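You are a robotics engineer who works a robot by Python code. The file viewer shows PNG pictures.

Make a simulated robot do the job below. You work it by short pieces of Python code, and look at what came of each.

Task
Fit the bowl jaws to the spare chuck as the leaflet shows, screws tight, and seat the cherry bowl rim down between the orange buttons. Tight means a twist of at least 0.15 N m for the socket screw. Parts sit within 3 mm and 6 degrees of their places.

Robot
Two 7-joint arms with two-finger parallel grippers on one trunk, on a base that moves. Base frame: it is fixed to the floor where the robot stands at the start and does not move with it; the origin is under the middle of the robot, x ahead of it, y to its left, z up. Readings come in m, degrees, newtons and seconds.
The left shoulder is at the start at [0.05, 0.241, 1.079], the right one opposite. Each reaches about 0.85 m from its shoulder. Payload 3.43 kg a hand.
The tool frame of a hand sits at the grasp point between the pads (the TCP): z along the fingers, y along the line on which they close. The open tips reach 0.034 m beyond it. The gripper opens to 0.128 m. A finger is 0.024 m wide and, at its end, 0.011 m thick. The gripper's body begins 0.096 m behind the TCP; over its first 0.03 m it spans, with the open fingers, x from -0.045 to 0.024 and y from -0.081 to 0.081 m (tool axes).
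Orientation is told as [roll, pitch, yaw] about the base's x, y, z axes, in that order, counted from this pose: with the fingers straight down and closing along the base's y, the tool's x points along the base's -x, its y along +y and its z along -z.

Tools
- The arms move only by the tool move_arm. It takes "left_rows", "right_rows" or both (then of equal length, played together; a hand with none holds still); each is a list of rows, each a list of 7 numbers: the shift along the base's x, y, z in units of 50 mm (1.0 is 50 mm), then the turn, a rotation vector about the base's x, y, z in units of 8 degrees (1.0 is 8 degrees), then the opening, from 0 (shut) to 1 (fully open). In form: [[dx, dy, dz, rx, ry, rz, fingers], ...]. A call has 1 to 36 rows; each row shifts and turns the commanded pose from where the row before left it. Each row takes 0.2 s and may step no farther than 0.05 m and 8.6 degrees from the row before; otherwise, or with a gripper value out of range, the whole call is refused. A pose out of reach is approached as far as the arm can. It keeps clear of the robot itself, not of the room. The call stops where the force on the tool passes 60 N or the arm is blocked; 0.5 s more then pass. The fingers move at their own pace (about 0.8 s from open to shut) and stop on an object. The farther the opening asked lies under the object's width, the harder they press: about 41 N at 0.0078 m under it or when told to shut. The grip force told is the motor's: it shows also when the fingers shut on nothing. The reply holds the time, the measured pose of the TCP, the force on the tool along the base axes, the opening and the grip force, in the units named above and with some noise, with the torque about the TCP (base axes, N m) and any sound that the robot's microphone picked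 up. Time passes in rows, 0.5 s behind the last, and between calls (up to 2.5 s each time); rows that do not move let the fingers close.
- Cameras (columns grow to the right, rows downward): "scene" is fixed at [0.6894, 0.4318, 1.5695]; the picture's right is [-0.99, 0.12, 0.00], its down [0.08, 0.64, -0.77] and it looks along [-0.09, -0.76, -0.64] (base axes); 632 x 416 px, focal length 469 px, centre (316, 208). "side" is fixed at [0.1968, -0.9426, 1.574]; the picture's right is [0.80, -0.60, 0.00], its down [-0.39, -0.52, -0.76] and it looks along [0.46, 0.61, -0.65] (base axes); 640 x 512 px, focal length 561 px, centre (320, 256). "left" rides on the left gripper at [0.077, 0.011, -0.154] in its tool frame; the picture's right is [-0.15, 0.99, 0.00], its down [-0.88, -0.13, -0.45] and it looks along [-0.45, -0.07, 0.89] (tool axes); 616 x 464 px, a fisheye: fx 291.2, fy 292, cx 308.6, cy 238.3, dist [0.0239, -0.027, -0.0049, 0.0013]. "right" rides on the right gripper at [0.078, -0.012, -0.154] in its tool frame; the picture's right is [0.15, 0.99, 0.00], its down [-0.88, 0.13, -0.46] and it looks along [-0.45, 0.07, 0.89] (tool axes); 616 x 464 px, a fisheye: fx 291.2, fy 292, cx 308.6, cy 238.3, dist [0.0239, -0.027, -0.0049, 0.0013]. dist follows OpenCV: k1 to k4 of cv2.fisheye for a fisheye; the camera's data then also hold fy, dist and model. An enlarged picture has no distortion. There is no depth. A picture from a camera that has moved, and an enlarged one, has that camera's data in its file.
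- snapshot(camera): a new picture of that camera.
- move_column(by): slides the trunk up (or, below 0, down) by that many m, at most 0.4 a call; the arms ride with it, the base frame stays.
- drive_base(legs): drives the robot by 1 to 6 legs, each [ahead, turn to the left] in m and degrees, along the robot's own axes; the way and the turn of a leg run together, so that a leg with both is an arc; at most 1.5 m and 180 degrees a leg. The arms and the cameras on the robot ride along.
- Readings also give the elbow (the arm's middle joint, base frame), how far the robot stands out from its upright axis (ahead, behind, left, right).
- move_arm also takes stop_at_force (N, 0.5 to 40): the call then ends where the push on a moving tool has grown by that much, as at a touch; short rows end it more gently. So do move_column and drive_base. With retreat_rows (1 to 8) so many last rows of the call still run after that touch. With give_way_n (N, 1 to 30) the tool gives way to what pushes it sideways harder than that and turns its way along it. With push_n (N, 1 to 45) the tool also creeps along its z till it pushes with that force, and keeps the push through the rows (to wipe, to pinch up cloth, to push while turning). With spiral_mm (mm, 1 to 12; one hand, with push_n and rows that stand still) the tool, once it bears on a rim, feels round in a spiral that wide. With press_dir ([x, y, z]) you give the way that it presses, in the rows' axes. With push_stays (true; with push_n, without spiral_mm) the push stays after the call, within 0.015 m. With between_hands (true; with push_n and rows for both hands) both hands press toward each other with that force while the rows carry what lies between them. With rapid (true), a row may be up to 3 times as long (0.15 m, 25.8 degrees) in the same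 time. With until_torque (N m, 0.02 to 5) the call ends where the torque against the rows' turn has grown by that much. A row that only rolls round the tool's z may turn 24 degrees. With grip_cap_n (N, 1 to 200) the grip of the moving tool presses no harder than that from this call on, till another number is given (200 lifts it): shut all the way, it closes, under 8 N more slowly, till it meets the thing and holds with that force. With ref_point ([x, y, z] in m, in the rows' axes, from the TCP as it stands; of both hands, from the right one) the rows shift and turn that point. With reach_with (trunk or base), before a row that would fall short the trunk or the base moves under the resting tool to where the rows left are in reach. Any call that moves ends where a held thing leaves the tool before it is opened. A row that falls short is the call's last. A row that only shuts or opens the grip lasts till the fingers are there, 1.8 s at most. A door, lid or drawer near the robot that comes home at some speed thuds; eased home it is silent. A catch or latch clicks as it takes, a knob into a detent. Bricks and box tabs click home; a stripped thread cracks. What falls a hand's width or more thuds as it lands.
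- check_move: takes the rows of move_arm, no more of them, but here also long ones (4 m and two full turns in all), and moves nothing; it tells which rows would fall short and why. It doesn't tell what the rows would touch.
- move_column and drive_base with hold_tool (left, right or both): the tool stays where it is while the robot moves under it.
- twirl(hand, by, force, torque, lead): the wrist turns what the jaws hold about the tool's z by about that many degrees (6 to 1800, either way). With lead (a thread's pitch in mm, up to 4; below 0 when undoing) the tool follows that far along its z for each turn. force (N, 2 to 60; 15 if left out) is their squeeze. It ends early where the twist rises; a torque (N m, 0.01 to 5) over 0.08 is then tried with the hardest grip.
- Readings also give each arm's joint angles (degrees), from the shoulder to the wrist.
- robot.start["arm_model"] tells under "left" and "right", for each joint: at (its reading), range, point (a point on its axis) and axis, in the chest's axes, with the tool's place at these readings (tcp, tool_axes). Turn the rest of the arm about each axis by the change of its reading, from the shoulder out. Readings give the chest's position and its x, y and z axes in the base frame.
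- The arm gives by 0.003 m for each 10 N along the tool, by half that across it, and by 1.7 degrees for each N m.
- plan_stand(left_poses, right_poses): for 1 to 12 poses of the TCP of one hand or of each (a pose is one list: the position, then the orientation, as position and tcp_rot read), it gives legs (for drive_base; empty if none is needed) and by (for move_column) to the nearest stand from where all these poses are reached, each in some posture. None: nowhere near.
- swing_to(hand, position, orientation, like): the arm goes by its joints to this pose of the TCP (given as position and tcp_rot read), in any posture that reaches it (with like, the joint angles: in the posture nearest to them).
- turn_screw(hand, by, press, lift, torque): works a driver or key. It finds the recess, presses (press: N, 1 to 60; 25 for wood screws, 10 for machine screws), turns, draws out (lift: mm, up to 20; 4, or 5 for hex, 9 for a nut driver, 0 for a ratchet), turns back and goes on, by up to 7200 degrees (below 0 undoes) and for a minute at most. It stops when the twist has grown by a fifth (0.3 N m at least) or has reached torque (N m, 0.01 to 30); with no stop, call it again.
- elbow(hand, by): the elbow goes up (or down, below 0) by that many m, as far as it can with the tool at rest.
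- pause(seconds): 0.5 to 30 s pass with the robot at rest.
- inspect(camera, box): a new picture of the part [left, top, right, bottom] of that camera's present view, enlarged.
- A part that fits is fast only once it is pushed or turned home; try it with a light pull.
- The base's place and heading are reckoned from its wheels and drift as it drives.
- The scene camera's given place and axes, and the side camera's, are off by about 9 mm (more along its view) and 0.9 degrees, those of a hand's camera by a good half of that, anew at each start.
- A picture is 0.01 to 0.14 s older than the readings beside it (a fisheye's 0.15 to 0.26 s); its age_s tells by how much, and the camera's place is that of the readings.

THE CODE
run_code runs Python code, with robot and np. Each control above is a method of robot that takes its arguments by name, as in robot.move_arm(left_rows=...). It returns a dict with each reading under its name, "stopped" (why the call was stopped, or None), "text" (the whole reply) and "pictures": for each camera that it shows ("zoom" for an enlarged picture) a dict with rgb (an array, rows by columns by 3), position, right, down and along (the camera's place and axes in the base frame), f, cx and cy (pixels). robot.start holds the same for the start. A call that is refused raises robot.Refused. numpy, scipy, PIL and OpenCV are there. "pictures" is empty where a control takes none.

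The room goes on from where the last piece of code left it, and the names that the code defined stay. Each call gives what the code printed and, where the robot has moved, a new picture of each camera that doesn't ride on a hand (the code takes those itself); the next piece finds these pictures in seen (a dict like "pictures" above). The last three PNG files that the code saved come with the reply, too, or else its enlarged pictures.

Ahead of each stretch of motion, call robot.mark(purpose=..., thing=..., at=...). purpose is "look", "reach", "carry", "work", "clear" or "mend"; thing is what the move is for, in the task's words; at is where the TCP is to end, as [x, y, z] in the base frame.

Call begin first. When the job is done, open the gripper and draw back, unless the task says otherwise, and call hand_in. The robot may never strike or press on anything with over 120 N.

Request:
begin()

```text
The code runs in /workdir/runs/start0.
t: 0.0
left_position: [0.3396, 0.1525, 1.0601]
left_tcp_rot: [-0.1, 0.1, 0.0]
left_ft_force: [1.1, -0.9, -0.2]
left_torque: [-0.03, 0.02, 0.0]
left_finger_gap: 0.1281
left_grasp_force: 0.0
left_joint angles: [106.8, 37.9, -65.8, 112.3, -62.2, 115.2, -96.3]
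left_elbow: [0.2917, 0.4146, 1.1644]
right_position: [0.394, -0.194, 1.0917]
right_tcp_rot: [0.0, 0.0, 0.1]
right_ft_force: [0.2, -0.2, 0.2]
right_torque: [0.02, 0.02, 0.02]
right_finger_gap: 0.128
right_grasp_force: 0.0
right_joint angles: [116.4, 41.2, -77.5, 98.6, -63.6, 115.2, -114.4]
right_elbow: [0.2671, -0.4319, 1.1904]
trunk travel left (down, up): [-0.25, 0.151]
robot x, y, heading: [0.0026, 0.001, -0.0]
stands out: [0.44, 0.28, 0.485, 0.498]
chest position: [0.0005, -0.0008, 1.079]
chest axes: [[1.0, 0.0, 0.0], [0.0, 1.0, 0.0], [0.0, 0.0, 1.0]]
at 0 s; pictures: scene, side
```

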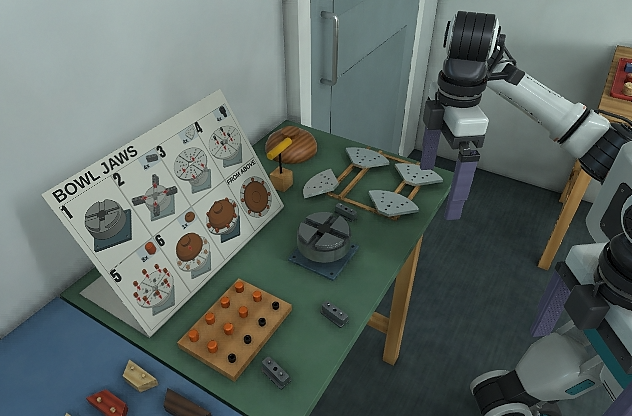

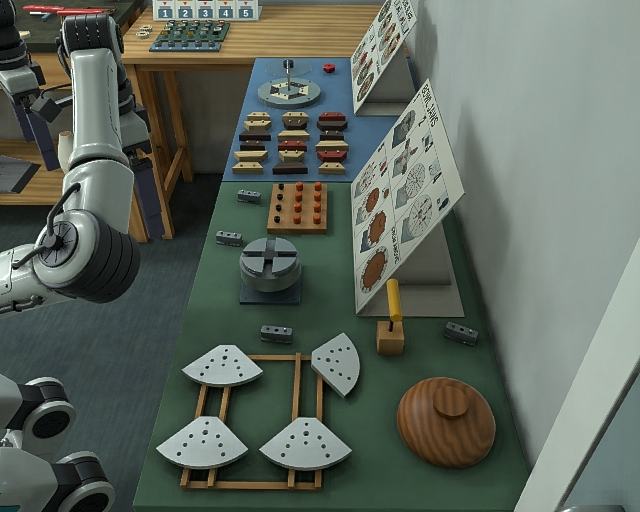

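```python
from PIL import Image
import os
def sv(p,name):
    Image.fromarray(p['rgb']).save(name)
print(robot.start.keys())
print({k:v for k,v in robot.start['pictures']['scene'].items() if k!='rgb'})
r=robot.inspect(camera='scene',box=[40,85,290,340]); print(r['text']); print(r['pictures']['zoom']['rgb'].shape); sv(r['pictures']['zoom'],'a.png')
r=robot.inspect(camera='scene',box=[50,140,180,260]); sv(r['pictures']['zoom'],'b.png')
r=robot.inspect(camera='scene',box=[160,90,290,220]); sv(r['pictures']['zoom'],'c.png')
```

```text
dict_keys(['stopped', 'text', 't', 'left_position', 'left_tcp_rot', 'left_ft_force', 'left_torque', 'left_finger_gap', 'left_grasp_force', 'left_joint angles', 'left_elbow', 'right_position', 'right_tcp_rot', 'right_ft_force', 'right_torque', 'right_finger_gap', 'right_grasp_force', 'right_joint angles', 'right_elbow', 'trunk travel left (down, up)', 'robot x, y, heading', 'stands out', 'chest position', 'chest axes', 'pictures', 'arm_model'])
{'position': array([0.6894, 0.4318, 1.5695]), 'right': array([-0.9931,  0.1173,  0.    ]), 'down': array([ 0.0755,  0.6388, -0.7657]), 'along': array([-0.0898, -0.7604, -0.6433]), 'f': 468.6, 'cx': 316.0, 'cy': 208.0, 'age_s': 0.03}
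1.63 times; it has an f, cx and cy of its own
(416, 632, 3)
at 0 s; pictures: a.png, b.png, c.png
```

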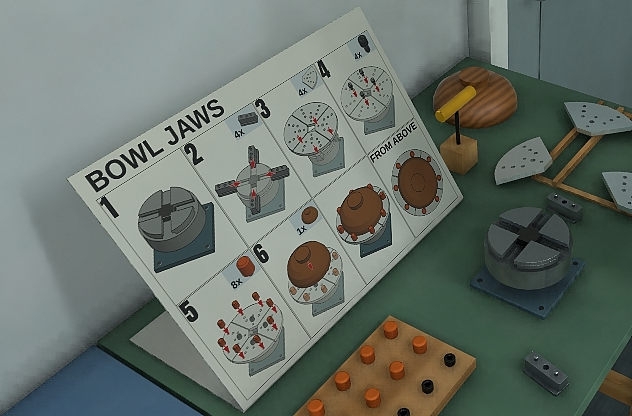

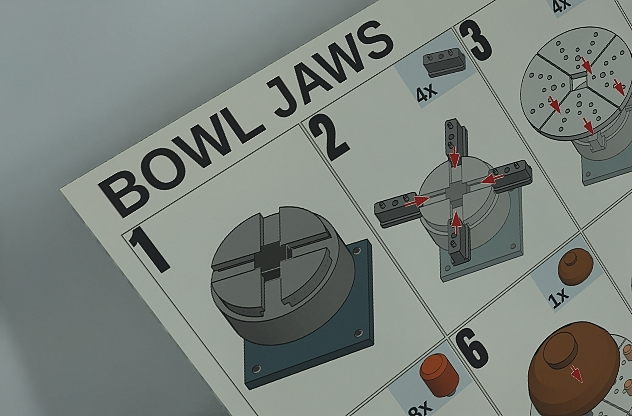

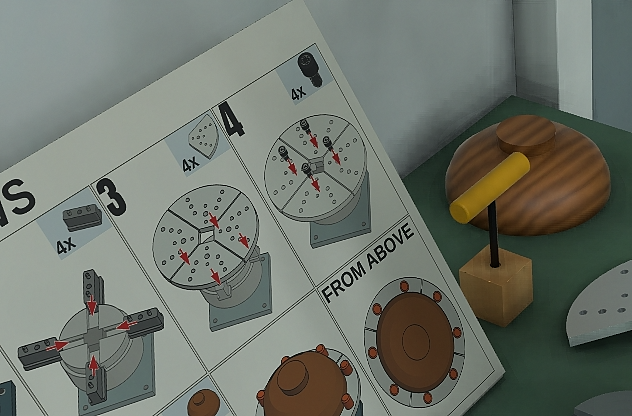

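```python
def zoom(cam,box,name=None,scale=1):
    r=robot.inspect(camera=cam,box=[int(b) for b in box]); p=r['pictures']['zoom']
    if name:
        im=Image.fromarray(p['rgb'])
        if scale!=1: im=im.resize((int(im.width*scale),int(im.height*scale)),Image.LANCZOS)
        im.save(name)
    return p
p=zoom('scene',[105,145,205,215],'a.png',2)
p=zoom('scene',[160,105,260,185],'b.png',2)
p=zoom('scene',[115,235,215,315],'c.png',2)
```

```text
at 0 s; pictures: a.png, b.png, c.png
```

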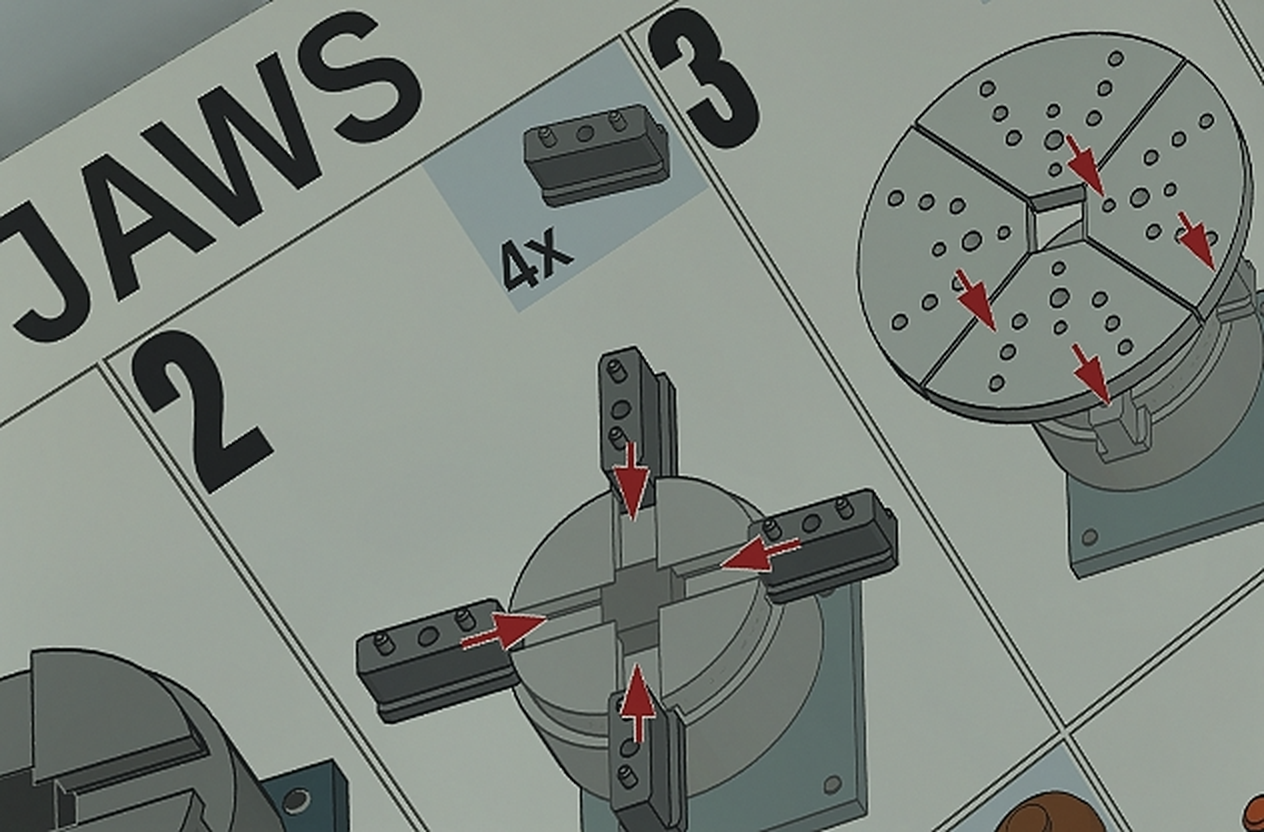

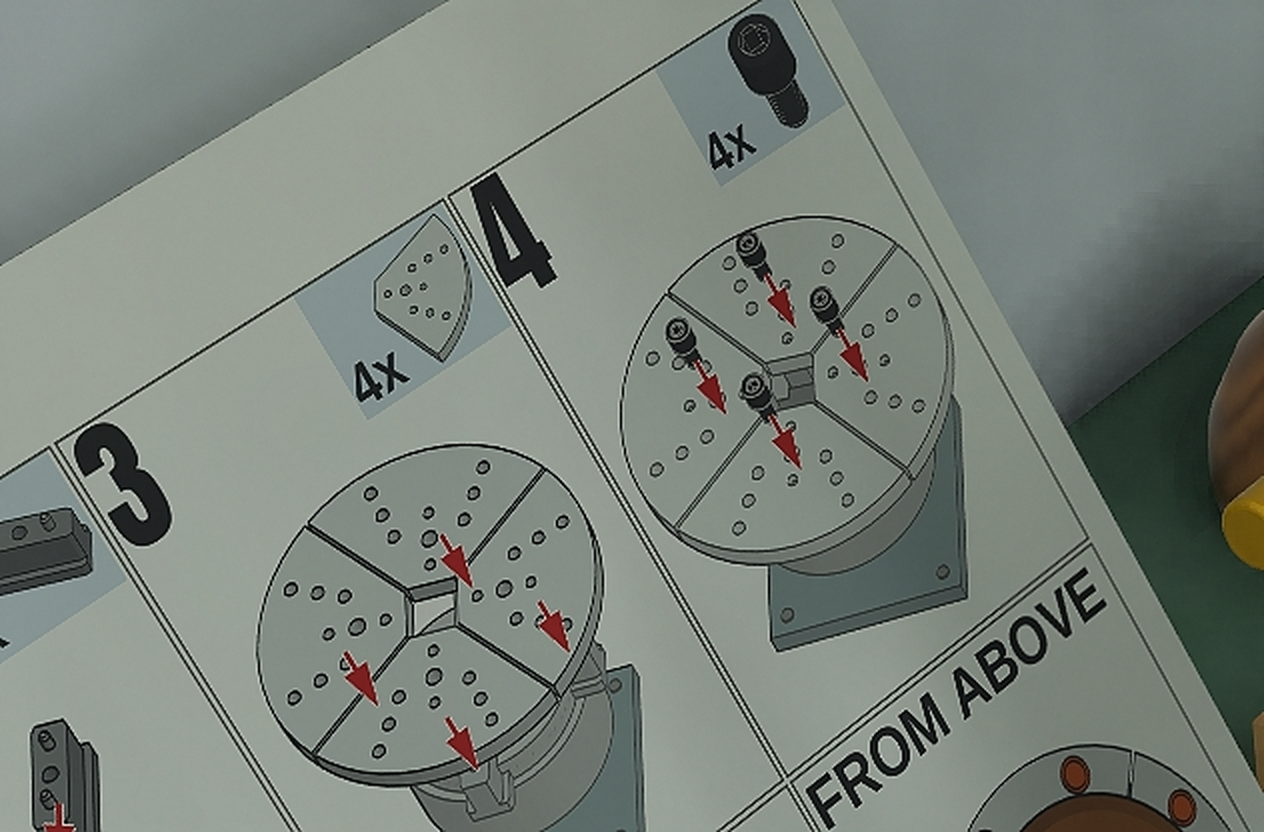

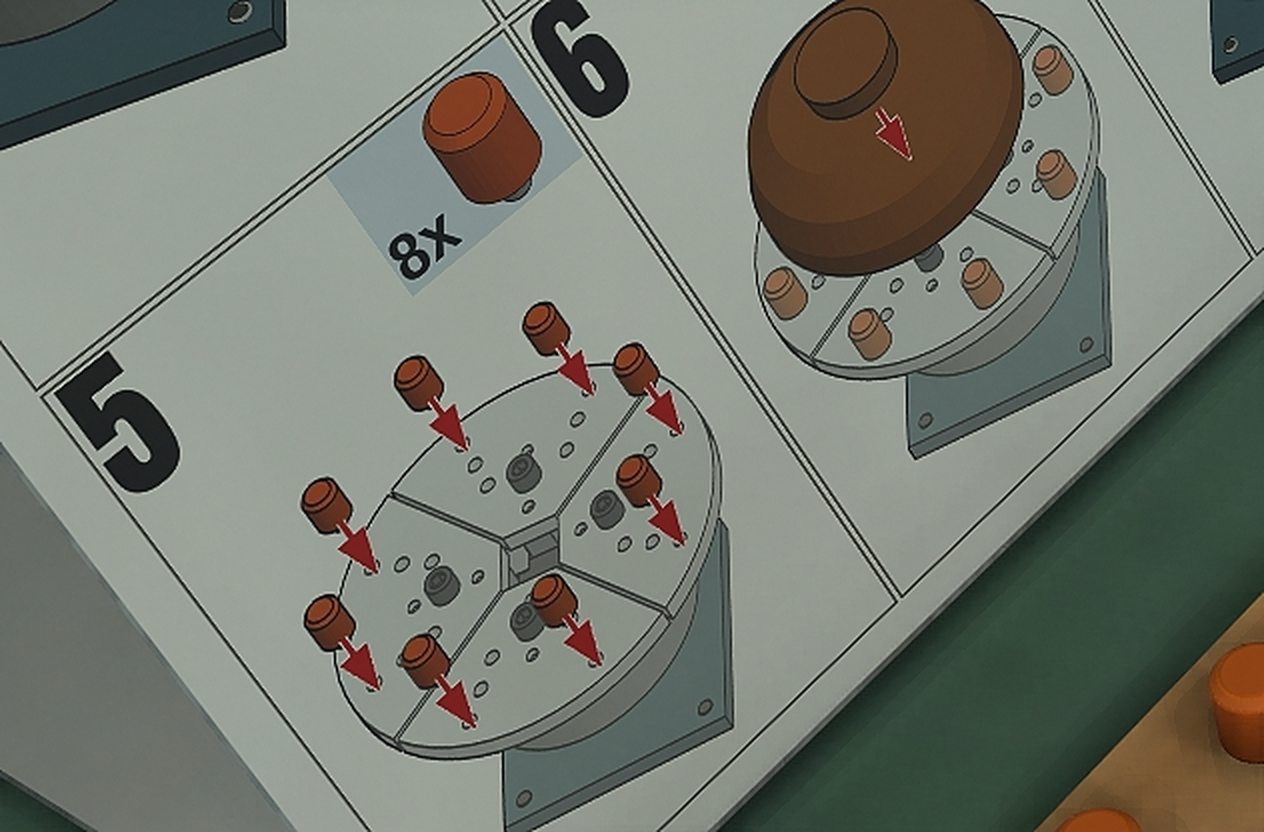

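```python
p=zoom('scene',[190,165,290,245],'a.png',2)
p=zoom('scene',[275,200,380,285],'b.png',2)
p=zoom('side',[215,220,325,310],'c.png',2)
```

```text
at 0 s; pictures: a.png, b.png, c.png
```

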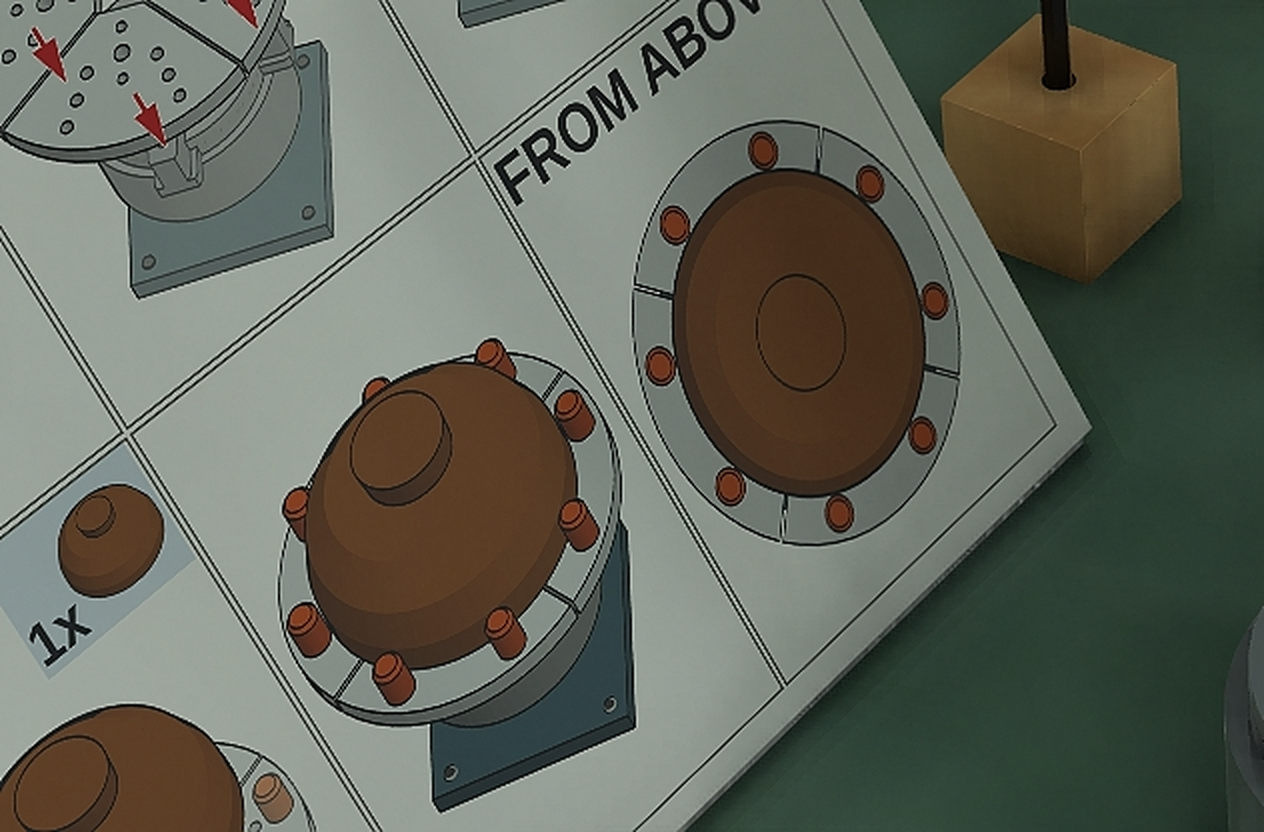

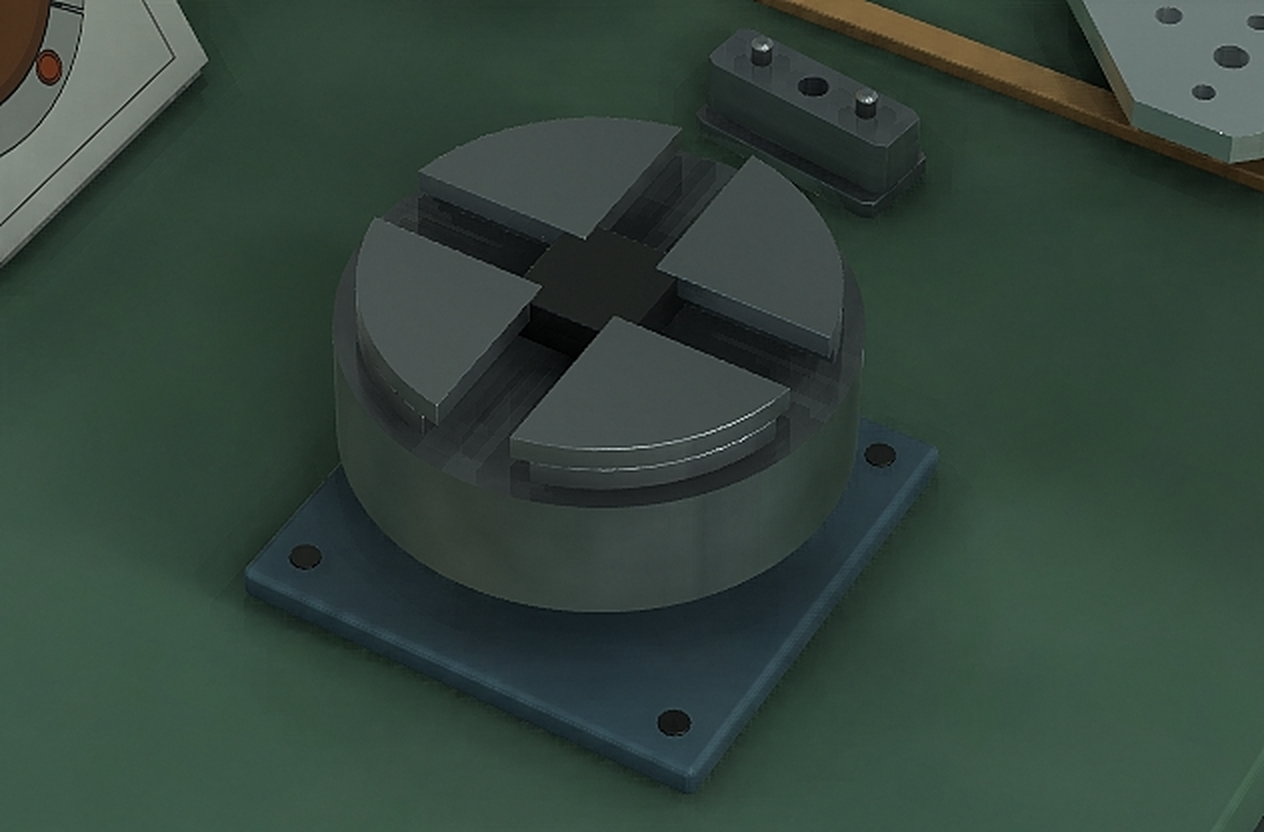

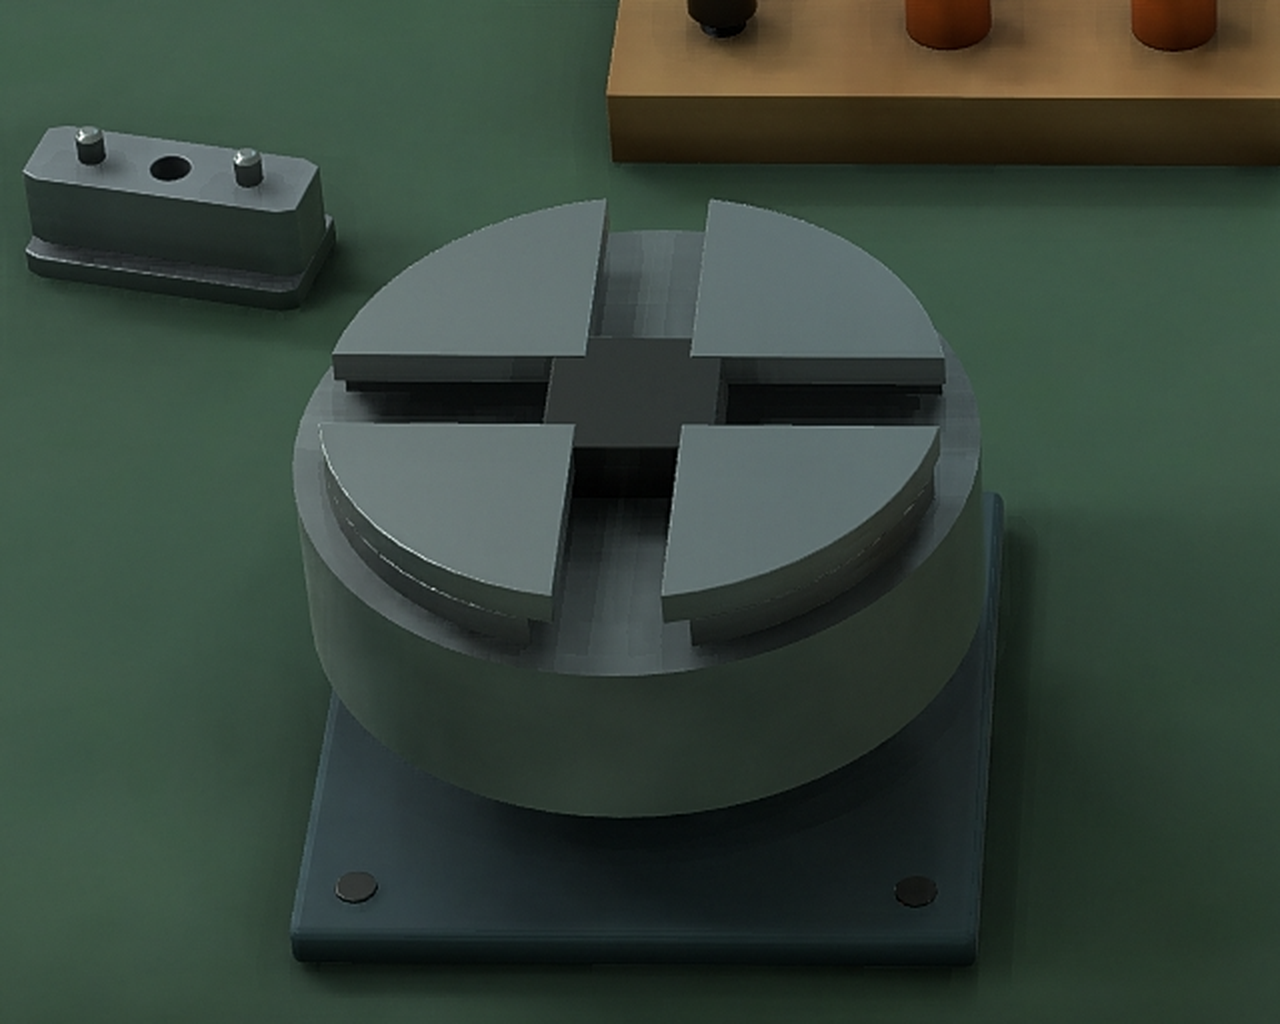

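```python
p=zoom('side',[145,315,375,500],'a.png',2)
p=zoom('side',[360,265,510,385],'b.png',2)
p=zoom('side',[205,165,335,255],'c.png',2)
```

```text
at 0 s; pictures: a.png, b.png, c.png
```

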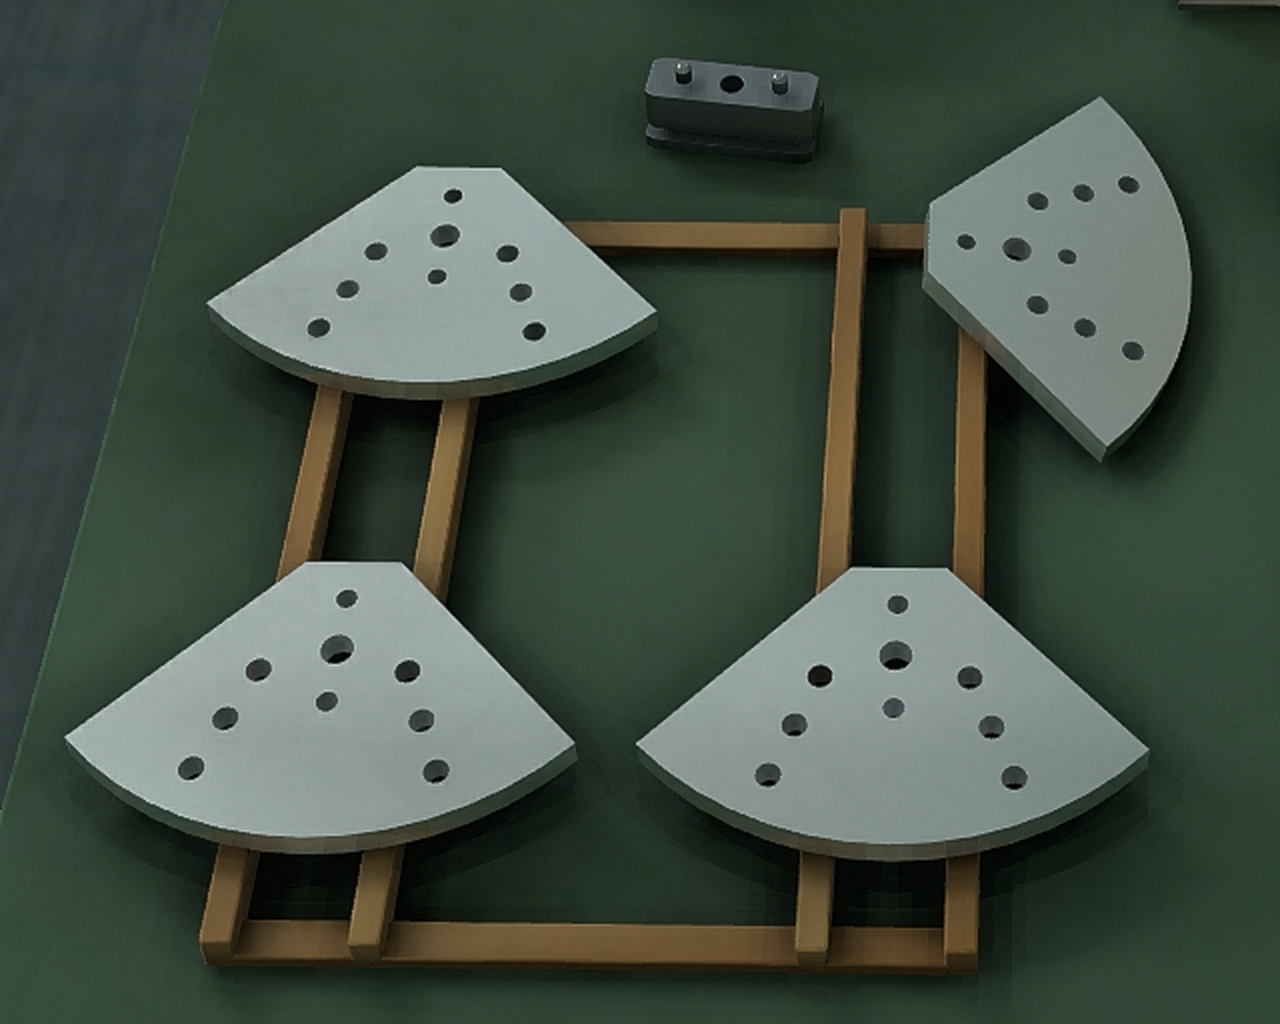

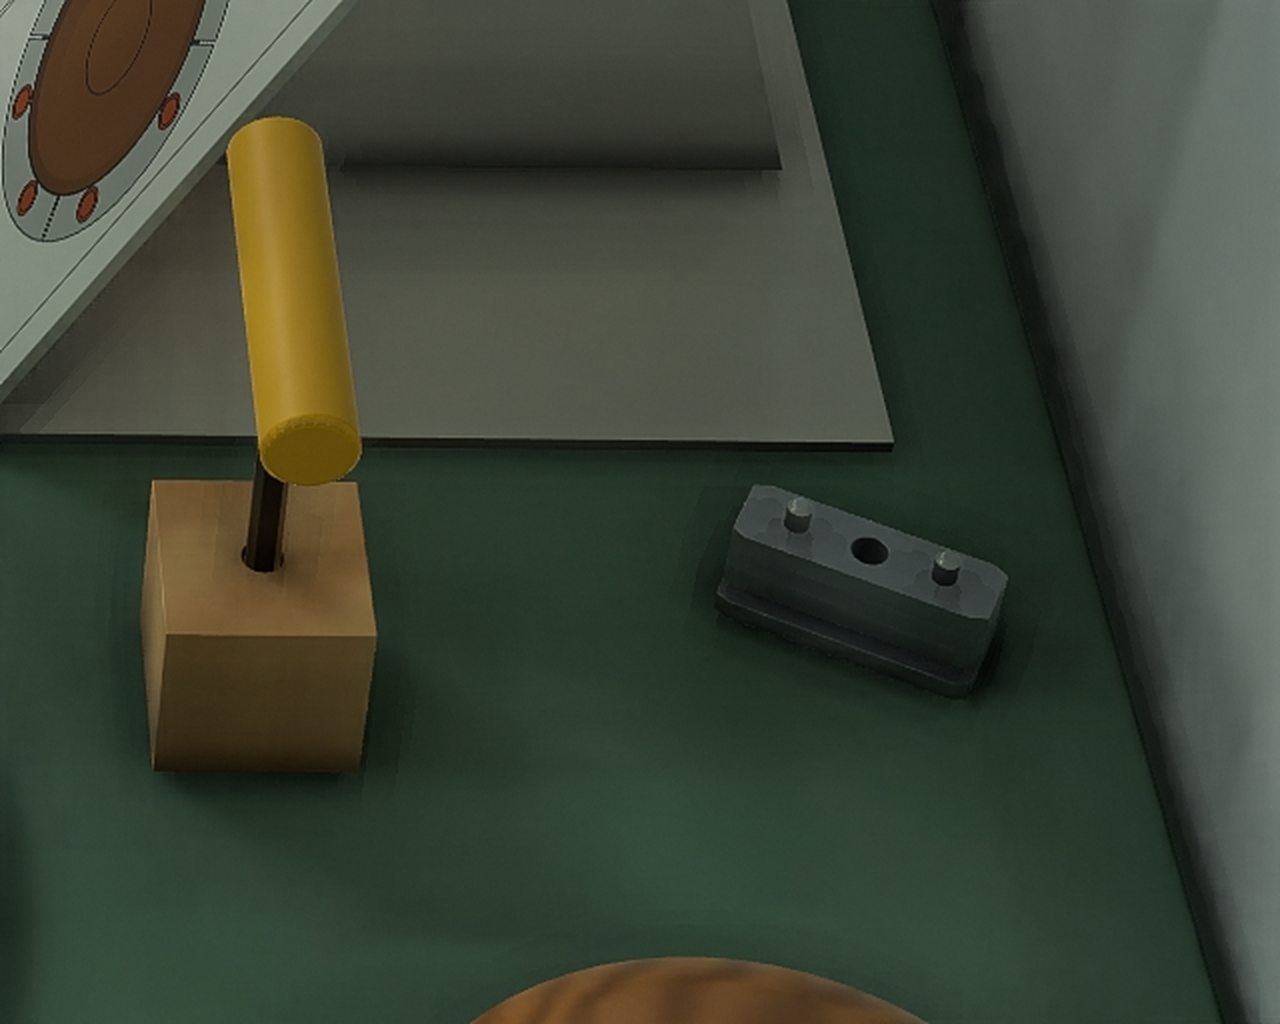

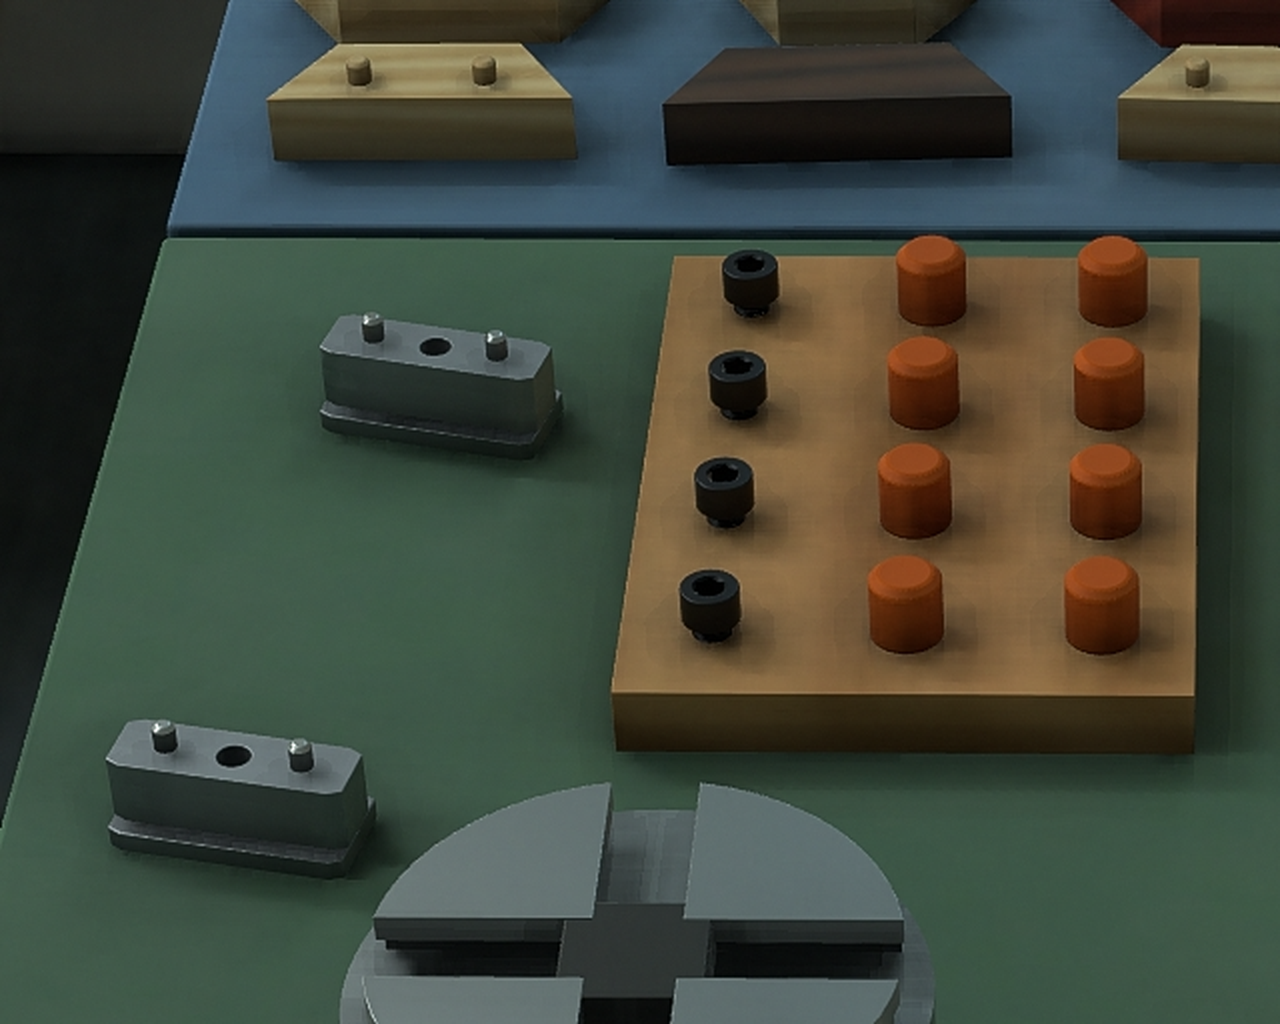

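```python
p=zoom('scene',[255,115,455,235],'a.png',2)
p=zoom('scene',[170,270,360,400],'b.png',2)
L=robot.snapshot(camera='left')['pictures']['left']; R=robot.snapshot(camera='right')['pictures']['right']
Image.fromarray(np.hstack([L['rgb'],R['rgb']])).save('c.png')
print({k:v for k,v in L.items() if k!='rgb'})
print({k:v for k,v in R.items() if k!='rgb'})
print(robot.start['arm_model'])
```

```text
{'position': array([0.263 , 0.1646, 1.2142]), 'right': array([ 1.457e-01,  9.894e-01, -9.000e-04]), 'down': array([ 0.8814, -0.1293,  0.4543]), 'along': array([ 0.4494, -0.067 , -0.8908]), 'f': 291.2, 'cx': 308.6, 'cy': 238.3, 'fy': 292.0, 'dist': array([ 0.0239, -0.027 , -0.0049,  0.0013]), 'model': 'fisheye', 'age_s': 0.189}
{'position': array([ 0.3179, -0.2052,  1.2448]), 'right': array([-1.465e-01,  9.892e-01,  8.000e-04]), 'down': array([0.8802, 0.13  , 0.4565]), 'along': array([ 0.4515,  0.0676, -0.8897]), 'f': 291.2, 'cx': 308.6, 'cy': 238.3, 'fy': 292.0, 'dist': array([ 0.0239, -0.027 , -0.0049,  0.0013]), 'model': 'fisheye', 'age_s': 0.213}
{'left': {'at': [106.81, 37.85, -65.82, 112.25, -62.19, 115.16, -96.31], 'range': [[-66.0, 170.0], [-23.0, 147.0], [-147.0, 147.0], [2.0, 144.0], [-164.0, 164.0], [-115.0, 115.0], [-172.0, 172.0]], 'point': [[0.05, 0.1767, 0.0], [0.05, 0.2411, 0.0], [0.1203, 0.2982, 0.0212], [0.2927, 0.417, 0.0819], [0.3194, 0.3366, 0.1312], [0.3398, 0.1532, 0.2182], [0.3398, 0.1531, 0.1632]], 'axis': [[0.0, -1.0, 0.0], [-0.2892, 0.0, 0.9573], [-0.7558, -0.6136, -0.2283], [0.5044, -0.3234, -0.8006], [-0.1001, 0.899, -0.4263], [0.9939, 0.1102, -0.001], [0.0009, 0.0013, 1.0]], 'slides': [False, False, False, False, False, False, False], 'tcp': [0.3396, 0.1529, -0.0178], 'tool_axes': [[-1.0, -0.0002, 0.0009], [-0.0002, 1.0, -0.0013], [-0.0009, -0.0013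, -1.0]]}, 'right': {'at': [116.41, 41.2, -77.46, 98.57, -63.59, 115.16, -114.37], 'range': [[-66.0, 170.0], [-23.0, 147.0], [-147.0, 147.0], [2.0, 144.0], [-164.0, 164.0], [-115.0, 115.0], [-172.0, 172.0]], 'point': [[0.05, -0.1768, 0.0], [0.05, -0.2412, 0.0], [0.1127, -0.3024, 0.0311], [0.2685, -0.4307, 0.1133], [0.3191, -0.3624, 0.1622], [0.3953, -0.1942, 0.249], [0.3953, -0.1942, 0.194]], 'axis': [[0.0, -1.0, 0.0], [0.4448, 0.0, -0.8956], [0.6739, -0.6587, 0.3346], [-0.5623, -0.1634, 0.8106], [0.3735, 0.8244, 0.4253], [-0.9109, 0.4126, 0.0001], [-0.0001, 0.0001, -1.0]], 'slides': [False, False, False, False, False, False, False], 'tcp': [0.3953, -0.1942, 0.013], 'tool_axes': [[-1.0, 0.0, 0.0001], [0.0, 1.0, 0.0001], [-0.0001, 0.0001, -1.0]]}}
at 0 s; pictures: a.png, b.png, c.png
```

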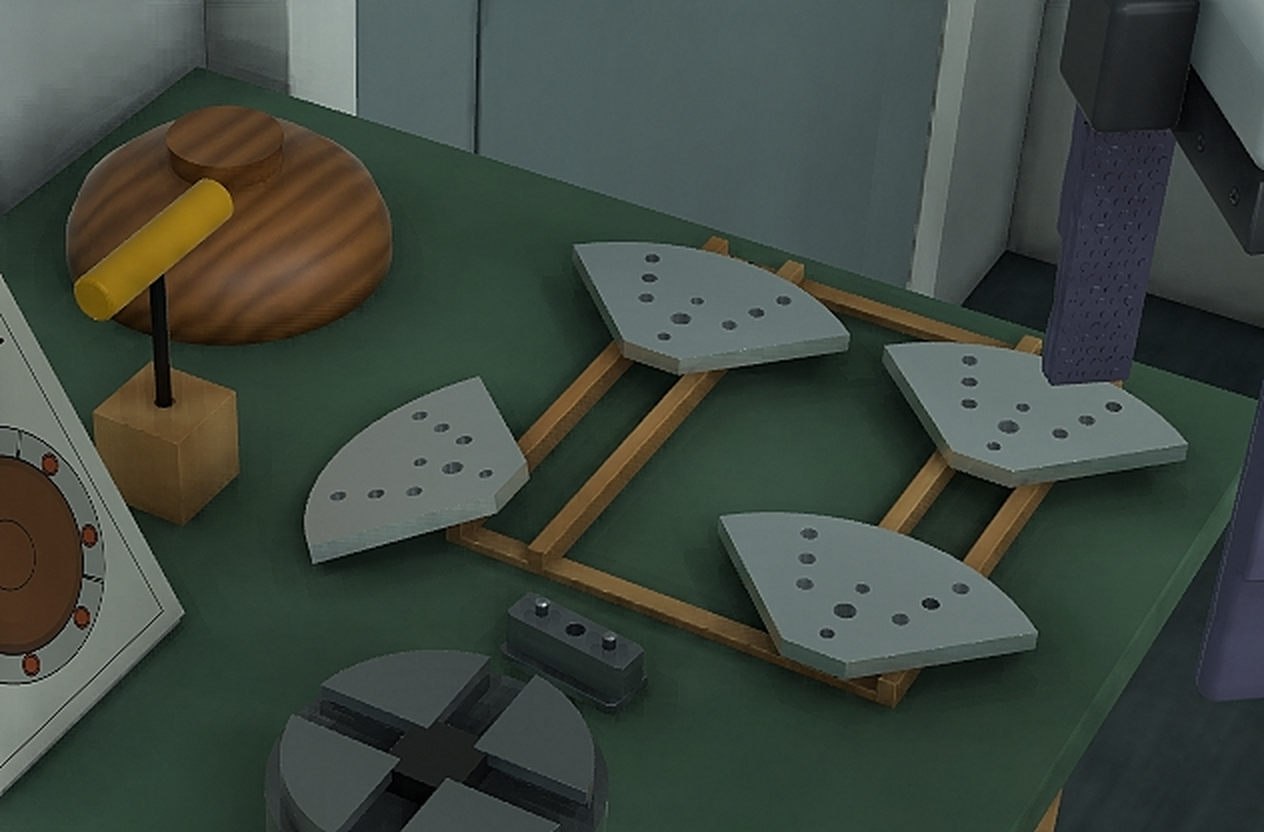

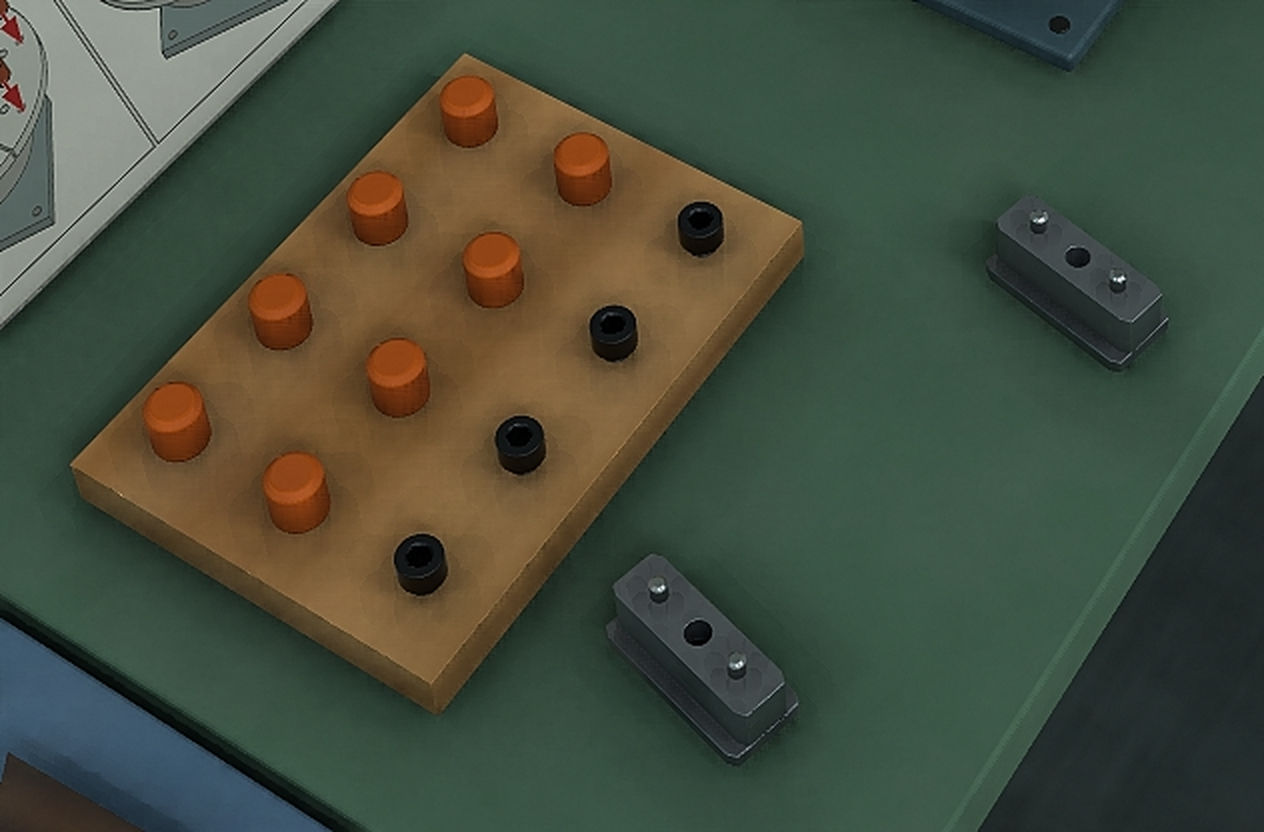

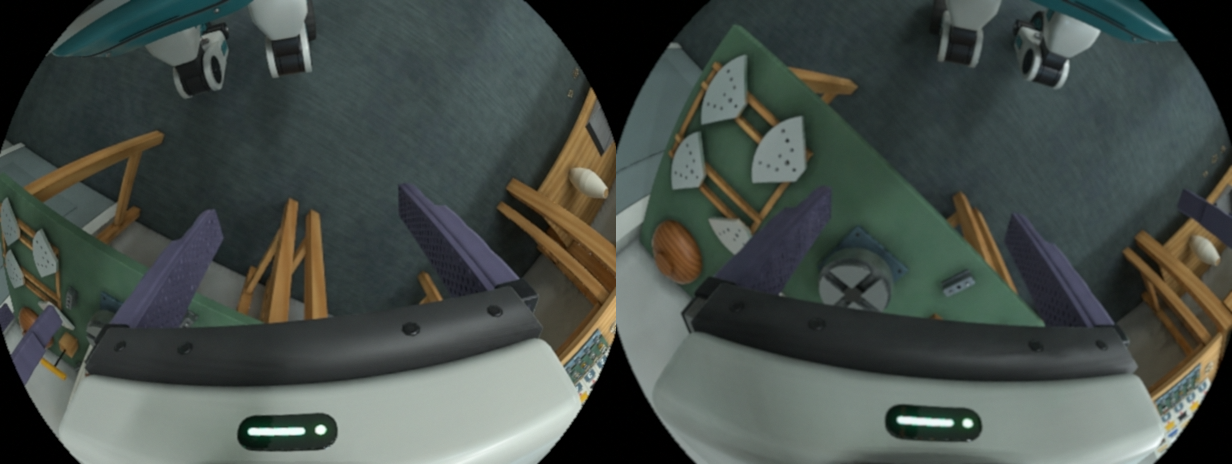

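```python
import cv2, pickle
from scipy.spatial.transform import Rotation as Rot
from scipy.optimize import least_squares
np.set_printoptions(precision=4,suppress=True,linewidth=160)
Z={}
Z['sc_ch']=zoom('scene',[275,200,380,285]); Z['si_ch']=zoom('side',[215,220,325,310])
Z['si_pl']=zoom('side',[145,315,375,500]); Z['si_key']=zoom('side',[360,265,510,385]); Z['si_bl']=zoom('side',[205,165,335,255])
Z['sc_pl']=zoom('scene',[255,115,455,235]); Z['sc_bl']=zoom('scene',[170,270,360,400])
for k,p in Z.items(): print(k,{a:b for a,b in p.items() if a!='rgb'})
def ray(p,u,v,s=1):
    u=(u+0.5)/s-0.5; v=(v+0.5)/s-0.5
    d=p['along']+p['right']*(u-p['cx'])/p['f']+p['down']*(v-p['cy'])/p['f']
    return np.array(p['position']),d/np.linalg.norm(d)
def tri(rays):
    A=np.zeros((3,3));b=np.zeros(3)
    for o,d in rays:
        M=np.eye(3)-np.outer(d,d);A+=M;b+=M@o
    x=np.linalg.solve(A,b)
    return x,[np.linalg.norm(np.cross(x-o,d)) for o,d in rays]
pairs={
'bolt_a':(('sc_ch',879,455),('si_ch',356,886)),
'sl1_hole':(('sc_bl',1078,257),('si_ch',170,167)),
'sl2_hole':(('sc_bl',698,632),('si_bl',435,346)),
'sl3_hole':(('sc_ch',813,87),('si_pl',732,84)),
'plA':(('sc_pl',845,610),('si_pl',445,236)),
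'plB':(('sc_pl',1008,427),('si_pl',337,649)),
'plC':(('sc_pl',681,319),('si_pl',896,655)),
'plD':(('sc_pl',452,468),('si_pl',1016,249)),
'plD1':(('sc_pl',486,474),('si_pl',966,242)),
'plD2':(('sc_pl',338,496),('si_pl',1128,185)),
'plD3':(('sc_pl',420,415),('si_pl',1133,351)),
'c1':(('sc_ch',541,287),('si_ch',691,355)),
'c2':(('sc_ch',615,317),('si_ch',585,355)),
'c3':(('sc_ch',657,268),('si_ch',574,425)),
'c4':(('sc_ch',586,239),('si_ch',682,426)),
'scr1':(('sc_bl',700,218),('si_bl',709,586)),
'scr4':(('sc_bl',420,554),('si_bl',750,263)),
'keyhole':(('sc_pl',163,402),('si_key',263,559)),
'blk1':(('sc_bl',803,222),('si_bl',612,692)),
'blk1b':(('sc_bl',803,257),('si_bl',616,750)),
'blk2':(('sc_bl',464,54),('si_bl',1195,696)),
'blk3':(('sc_bl',71,465),('si_bl',1199,259)),
'blk4':(('sc_bl',434,682),('si_bl',674,256)),
}
for k,obs in pairs.items():
    x,e=tri([ray(Z[n],u,v,2) for n,u,v in obs]); print(k,x,np.round(e[0]*2000,1))
```

```text
sc_ch {'position': array([0.6894, 0.4318, 1.5695]), 'right': array([-0.9931,  0.1173,  0.    ]), 'down': array([ 0.0755,  0.6388, -0.7657]), 'along': array([-0.0898, -0.7604, -0.6433]), 'f': 2293.4, 'cx': 259.7, 'cy': 39.2, 'age_s': 0.03}
si_ch {'position': array([ 0.1968, -0.9426,  1.574 ]), 'right': array([ 0.7979, -0.6028,  0.    ]), 'down': array([-0.3918, -0.5186, -0.76  ]), 'along': array([ 0.4581,  0.6064, -0.6499]), 'f': 3190.2, 'cx': 604.4, 'cy': 204.8, 'age_s': 0.046}
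si_pl {'position': array([ 0.1968, -0.9426,  1.574 ]), 'right': array([ 0.7979, -0.6028,  0.    ]), 'down': array([-0.3918, -0.5186, -0.76  ]), 'along': array([ 0.4581,  0.6064, -0.6499]), 'f': 1552.0, 'cx': 486.1, 'cy': -163.3, 'age_s': 0.046}
si_key {'position': array([ 0.1968, -0.9426,  1.574 ]), 'right': array([ 0.7979, -0.6028,  0.    ]), 'down': array([-0.3918, -0.5186, -0.76  ]), 'along': array([ 0.4581,  0.6064, -0.6499]), 'f': 2392.7, 'cx': -170.7, 'cy': -38.4, 'age_s': 0.046}
si_bl {'position': array([ 0.1968, -0.9426,  1.574 ]), 'right': array([ 0.7979, -0.6028,  0.    ]), 'down': array([-0.3918, -0.5186, -0.76  ]), 'along': array([ 0.4581,  0.6064, -0.6499]), 'f': 2760.8, 'cx': 566.2, 'cy': 482.5, 'age_s': 0.046}
sc_pl {'position': array([0.6894, 0.4318, 1.5695]), 'right': array([-0.9931,  0.1173,  0.    ]), 'down': array([ 0.0755,  0.6388, -0.7657]), 'along': array([-0.0898, -0.7604, -0.6433]), 'f': 1480.8, 'cx': 192.8, 'cy': 312.3, 'age_s': 0.03}
sc_bl {'position': array([0.6894, 0.4318, 1.5695]), 'right': array([-0.9931,  0.1173,  0.    ]), 'down': array([ 0.0755,  0.6388, -0.7657]), 'along': array([-0.0898, -0.7604, -0.6433]), 'f': 1499.5, 'cx': 479.2, 'cy': -198.4, 'age_s': 0.03}
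bolt_a [ 0.5258 -0.2793  0.8513] 1.1
sl1_hole [ 0.591  -0.1089  0.8594] 1.1
sl2_hole [ 0.7067 -0.0019  0.857 ] 0.8
sl3_hole [ 0.5222 -0.39    0.8649] 0.4
plA [ 0.4219 -0.3892  0.8657] 2.4
plB [ 0.3315 -0.4914  0.8678] 3.6
plC [ 0.4457 -0.5802  0.8689] 0.6
plD [ 0.5532 -0.4928  0.8652] 1.7
plD1 [ 0.5414 -0.4839  0.8681] 0.9
plD2 [ 0.5986 -0.4892  0.8579] 2.4
plD3 [ 0.5603 -0.5377  0.8592] 1.5
c1 [ 0.6016 -0.27    0.9182] 0.9
c2 [ 0.5878 -0.2595  0.918 ] 0.1
c3 [ 0.577  -0.2732  0.9182] 0.2
c4 [ 0.5906 -0.2838  0.9183] 0.5
scr1 [ 0.6986 -0.129   0.8675] 1.7
scr4 [ 0.7778 -0.0278  0.8655] 2.3
keyhole [ 0.6635 -0.52    0.8862] 4.3
blk1 [ 0.6691 -0.134   0.8554] 0.3
blk1b [ 0.6695 -0.1335  0.8393] 0.7
blk2 [ 0.7683 -0.2104  0.8562] 3.3
blk3 [ 0.8747 -0.0743  0.8534] 4.4
blk4 [0.7753 0.0021 0.8526] 1.8
at 0 s; pictures: 022_zoom.png, 023_zoom.png, 024_zoom.png
```

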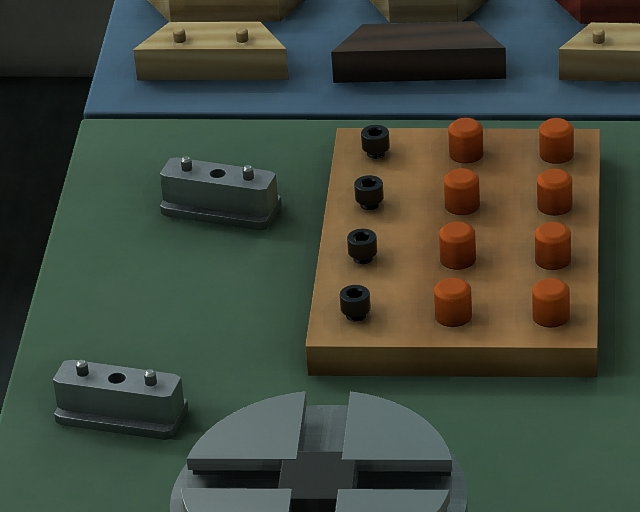

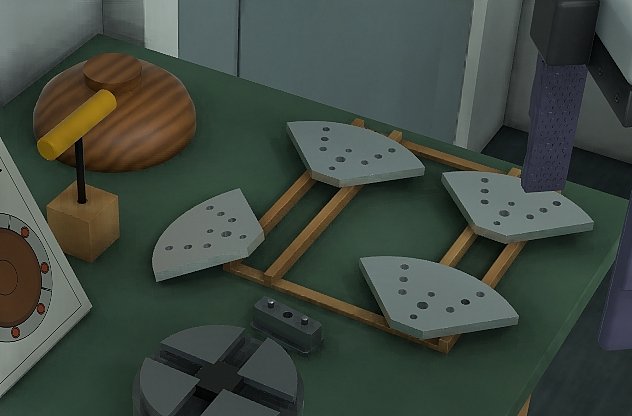

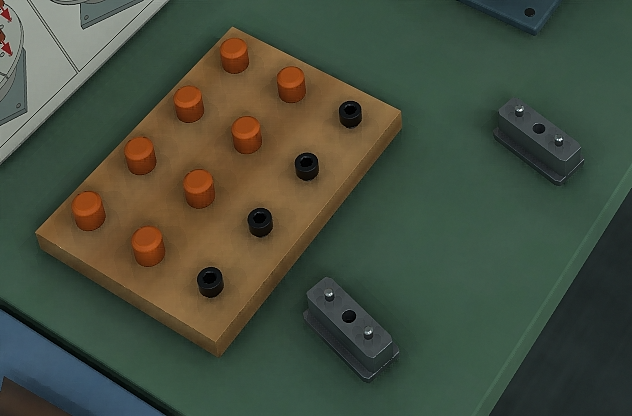

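```python
def ray(p,u,v,s=1):
    u=u/s; v=v/s
    d=p['along']+p['right']*(u-p['cx'])/p['f']+p['down']*(v-p['cy'])/p['f']
    return np.array(p['position']),d/np.linalg.norm(d)
Z['sc_gr']=zoom('scene',[380,0,560,230],'a.png',2)
Z['si_gr']=zoom('side',[0,0,200,260],'b.png',2)
Z['r0']=zoom('right',[190,215,290,315],'c.png',2)
print({a:b for a,b in Z['r0'].items() if a!='rgb'})
```

```text
{'position': array([ 0.3179, -0.2052,  1.2448]), 'right': array([-0.1465,  0.9892,  0.0008]), 'down': array([0.8802, 0.13  , 0.4565]), 'along': array([ 0.4515,  0.0676, -0.8897]), 'f': 1635.5, 'cx': 720.5, 'cy': 144.2, 'age_s': 0.213}
at 0 s; pictures: a.png, b.png, c.png
```

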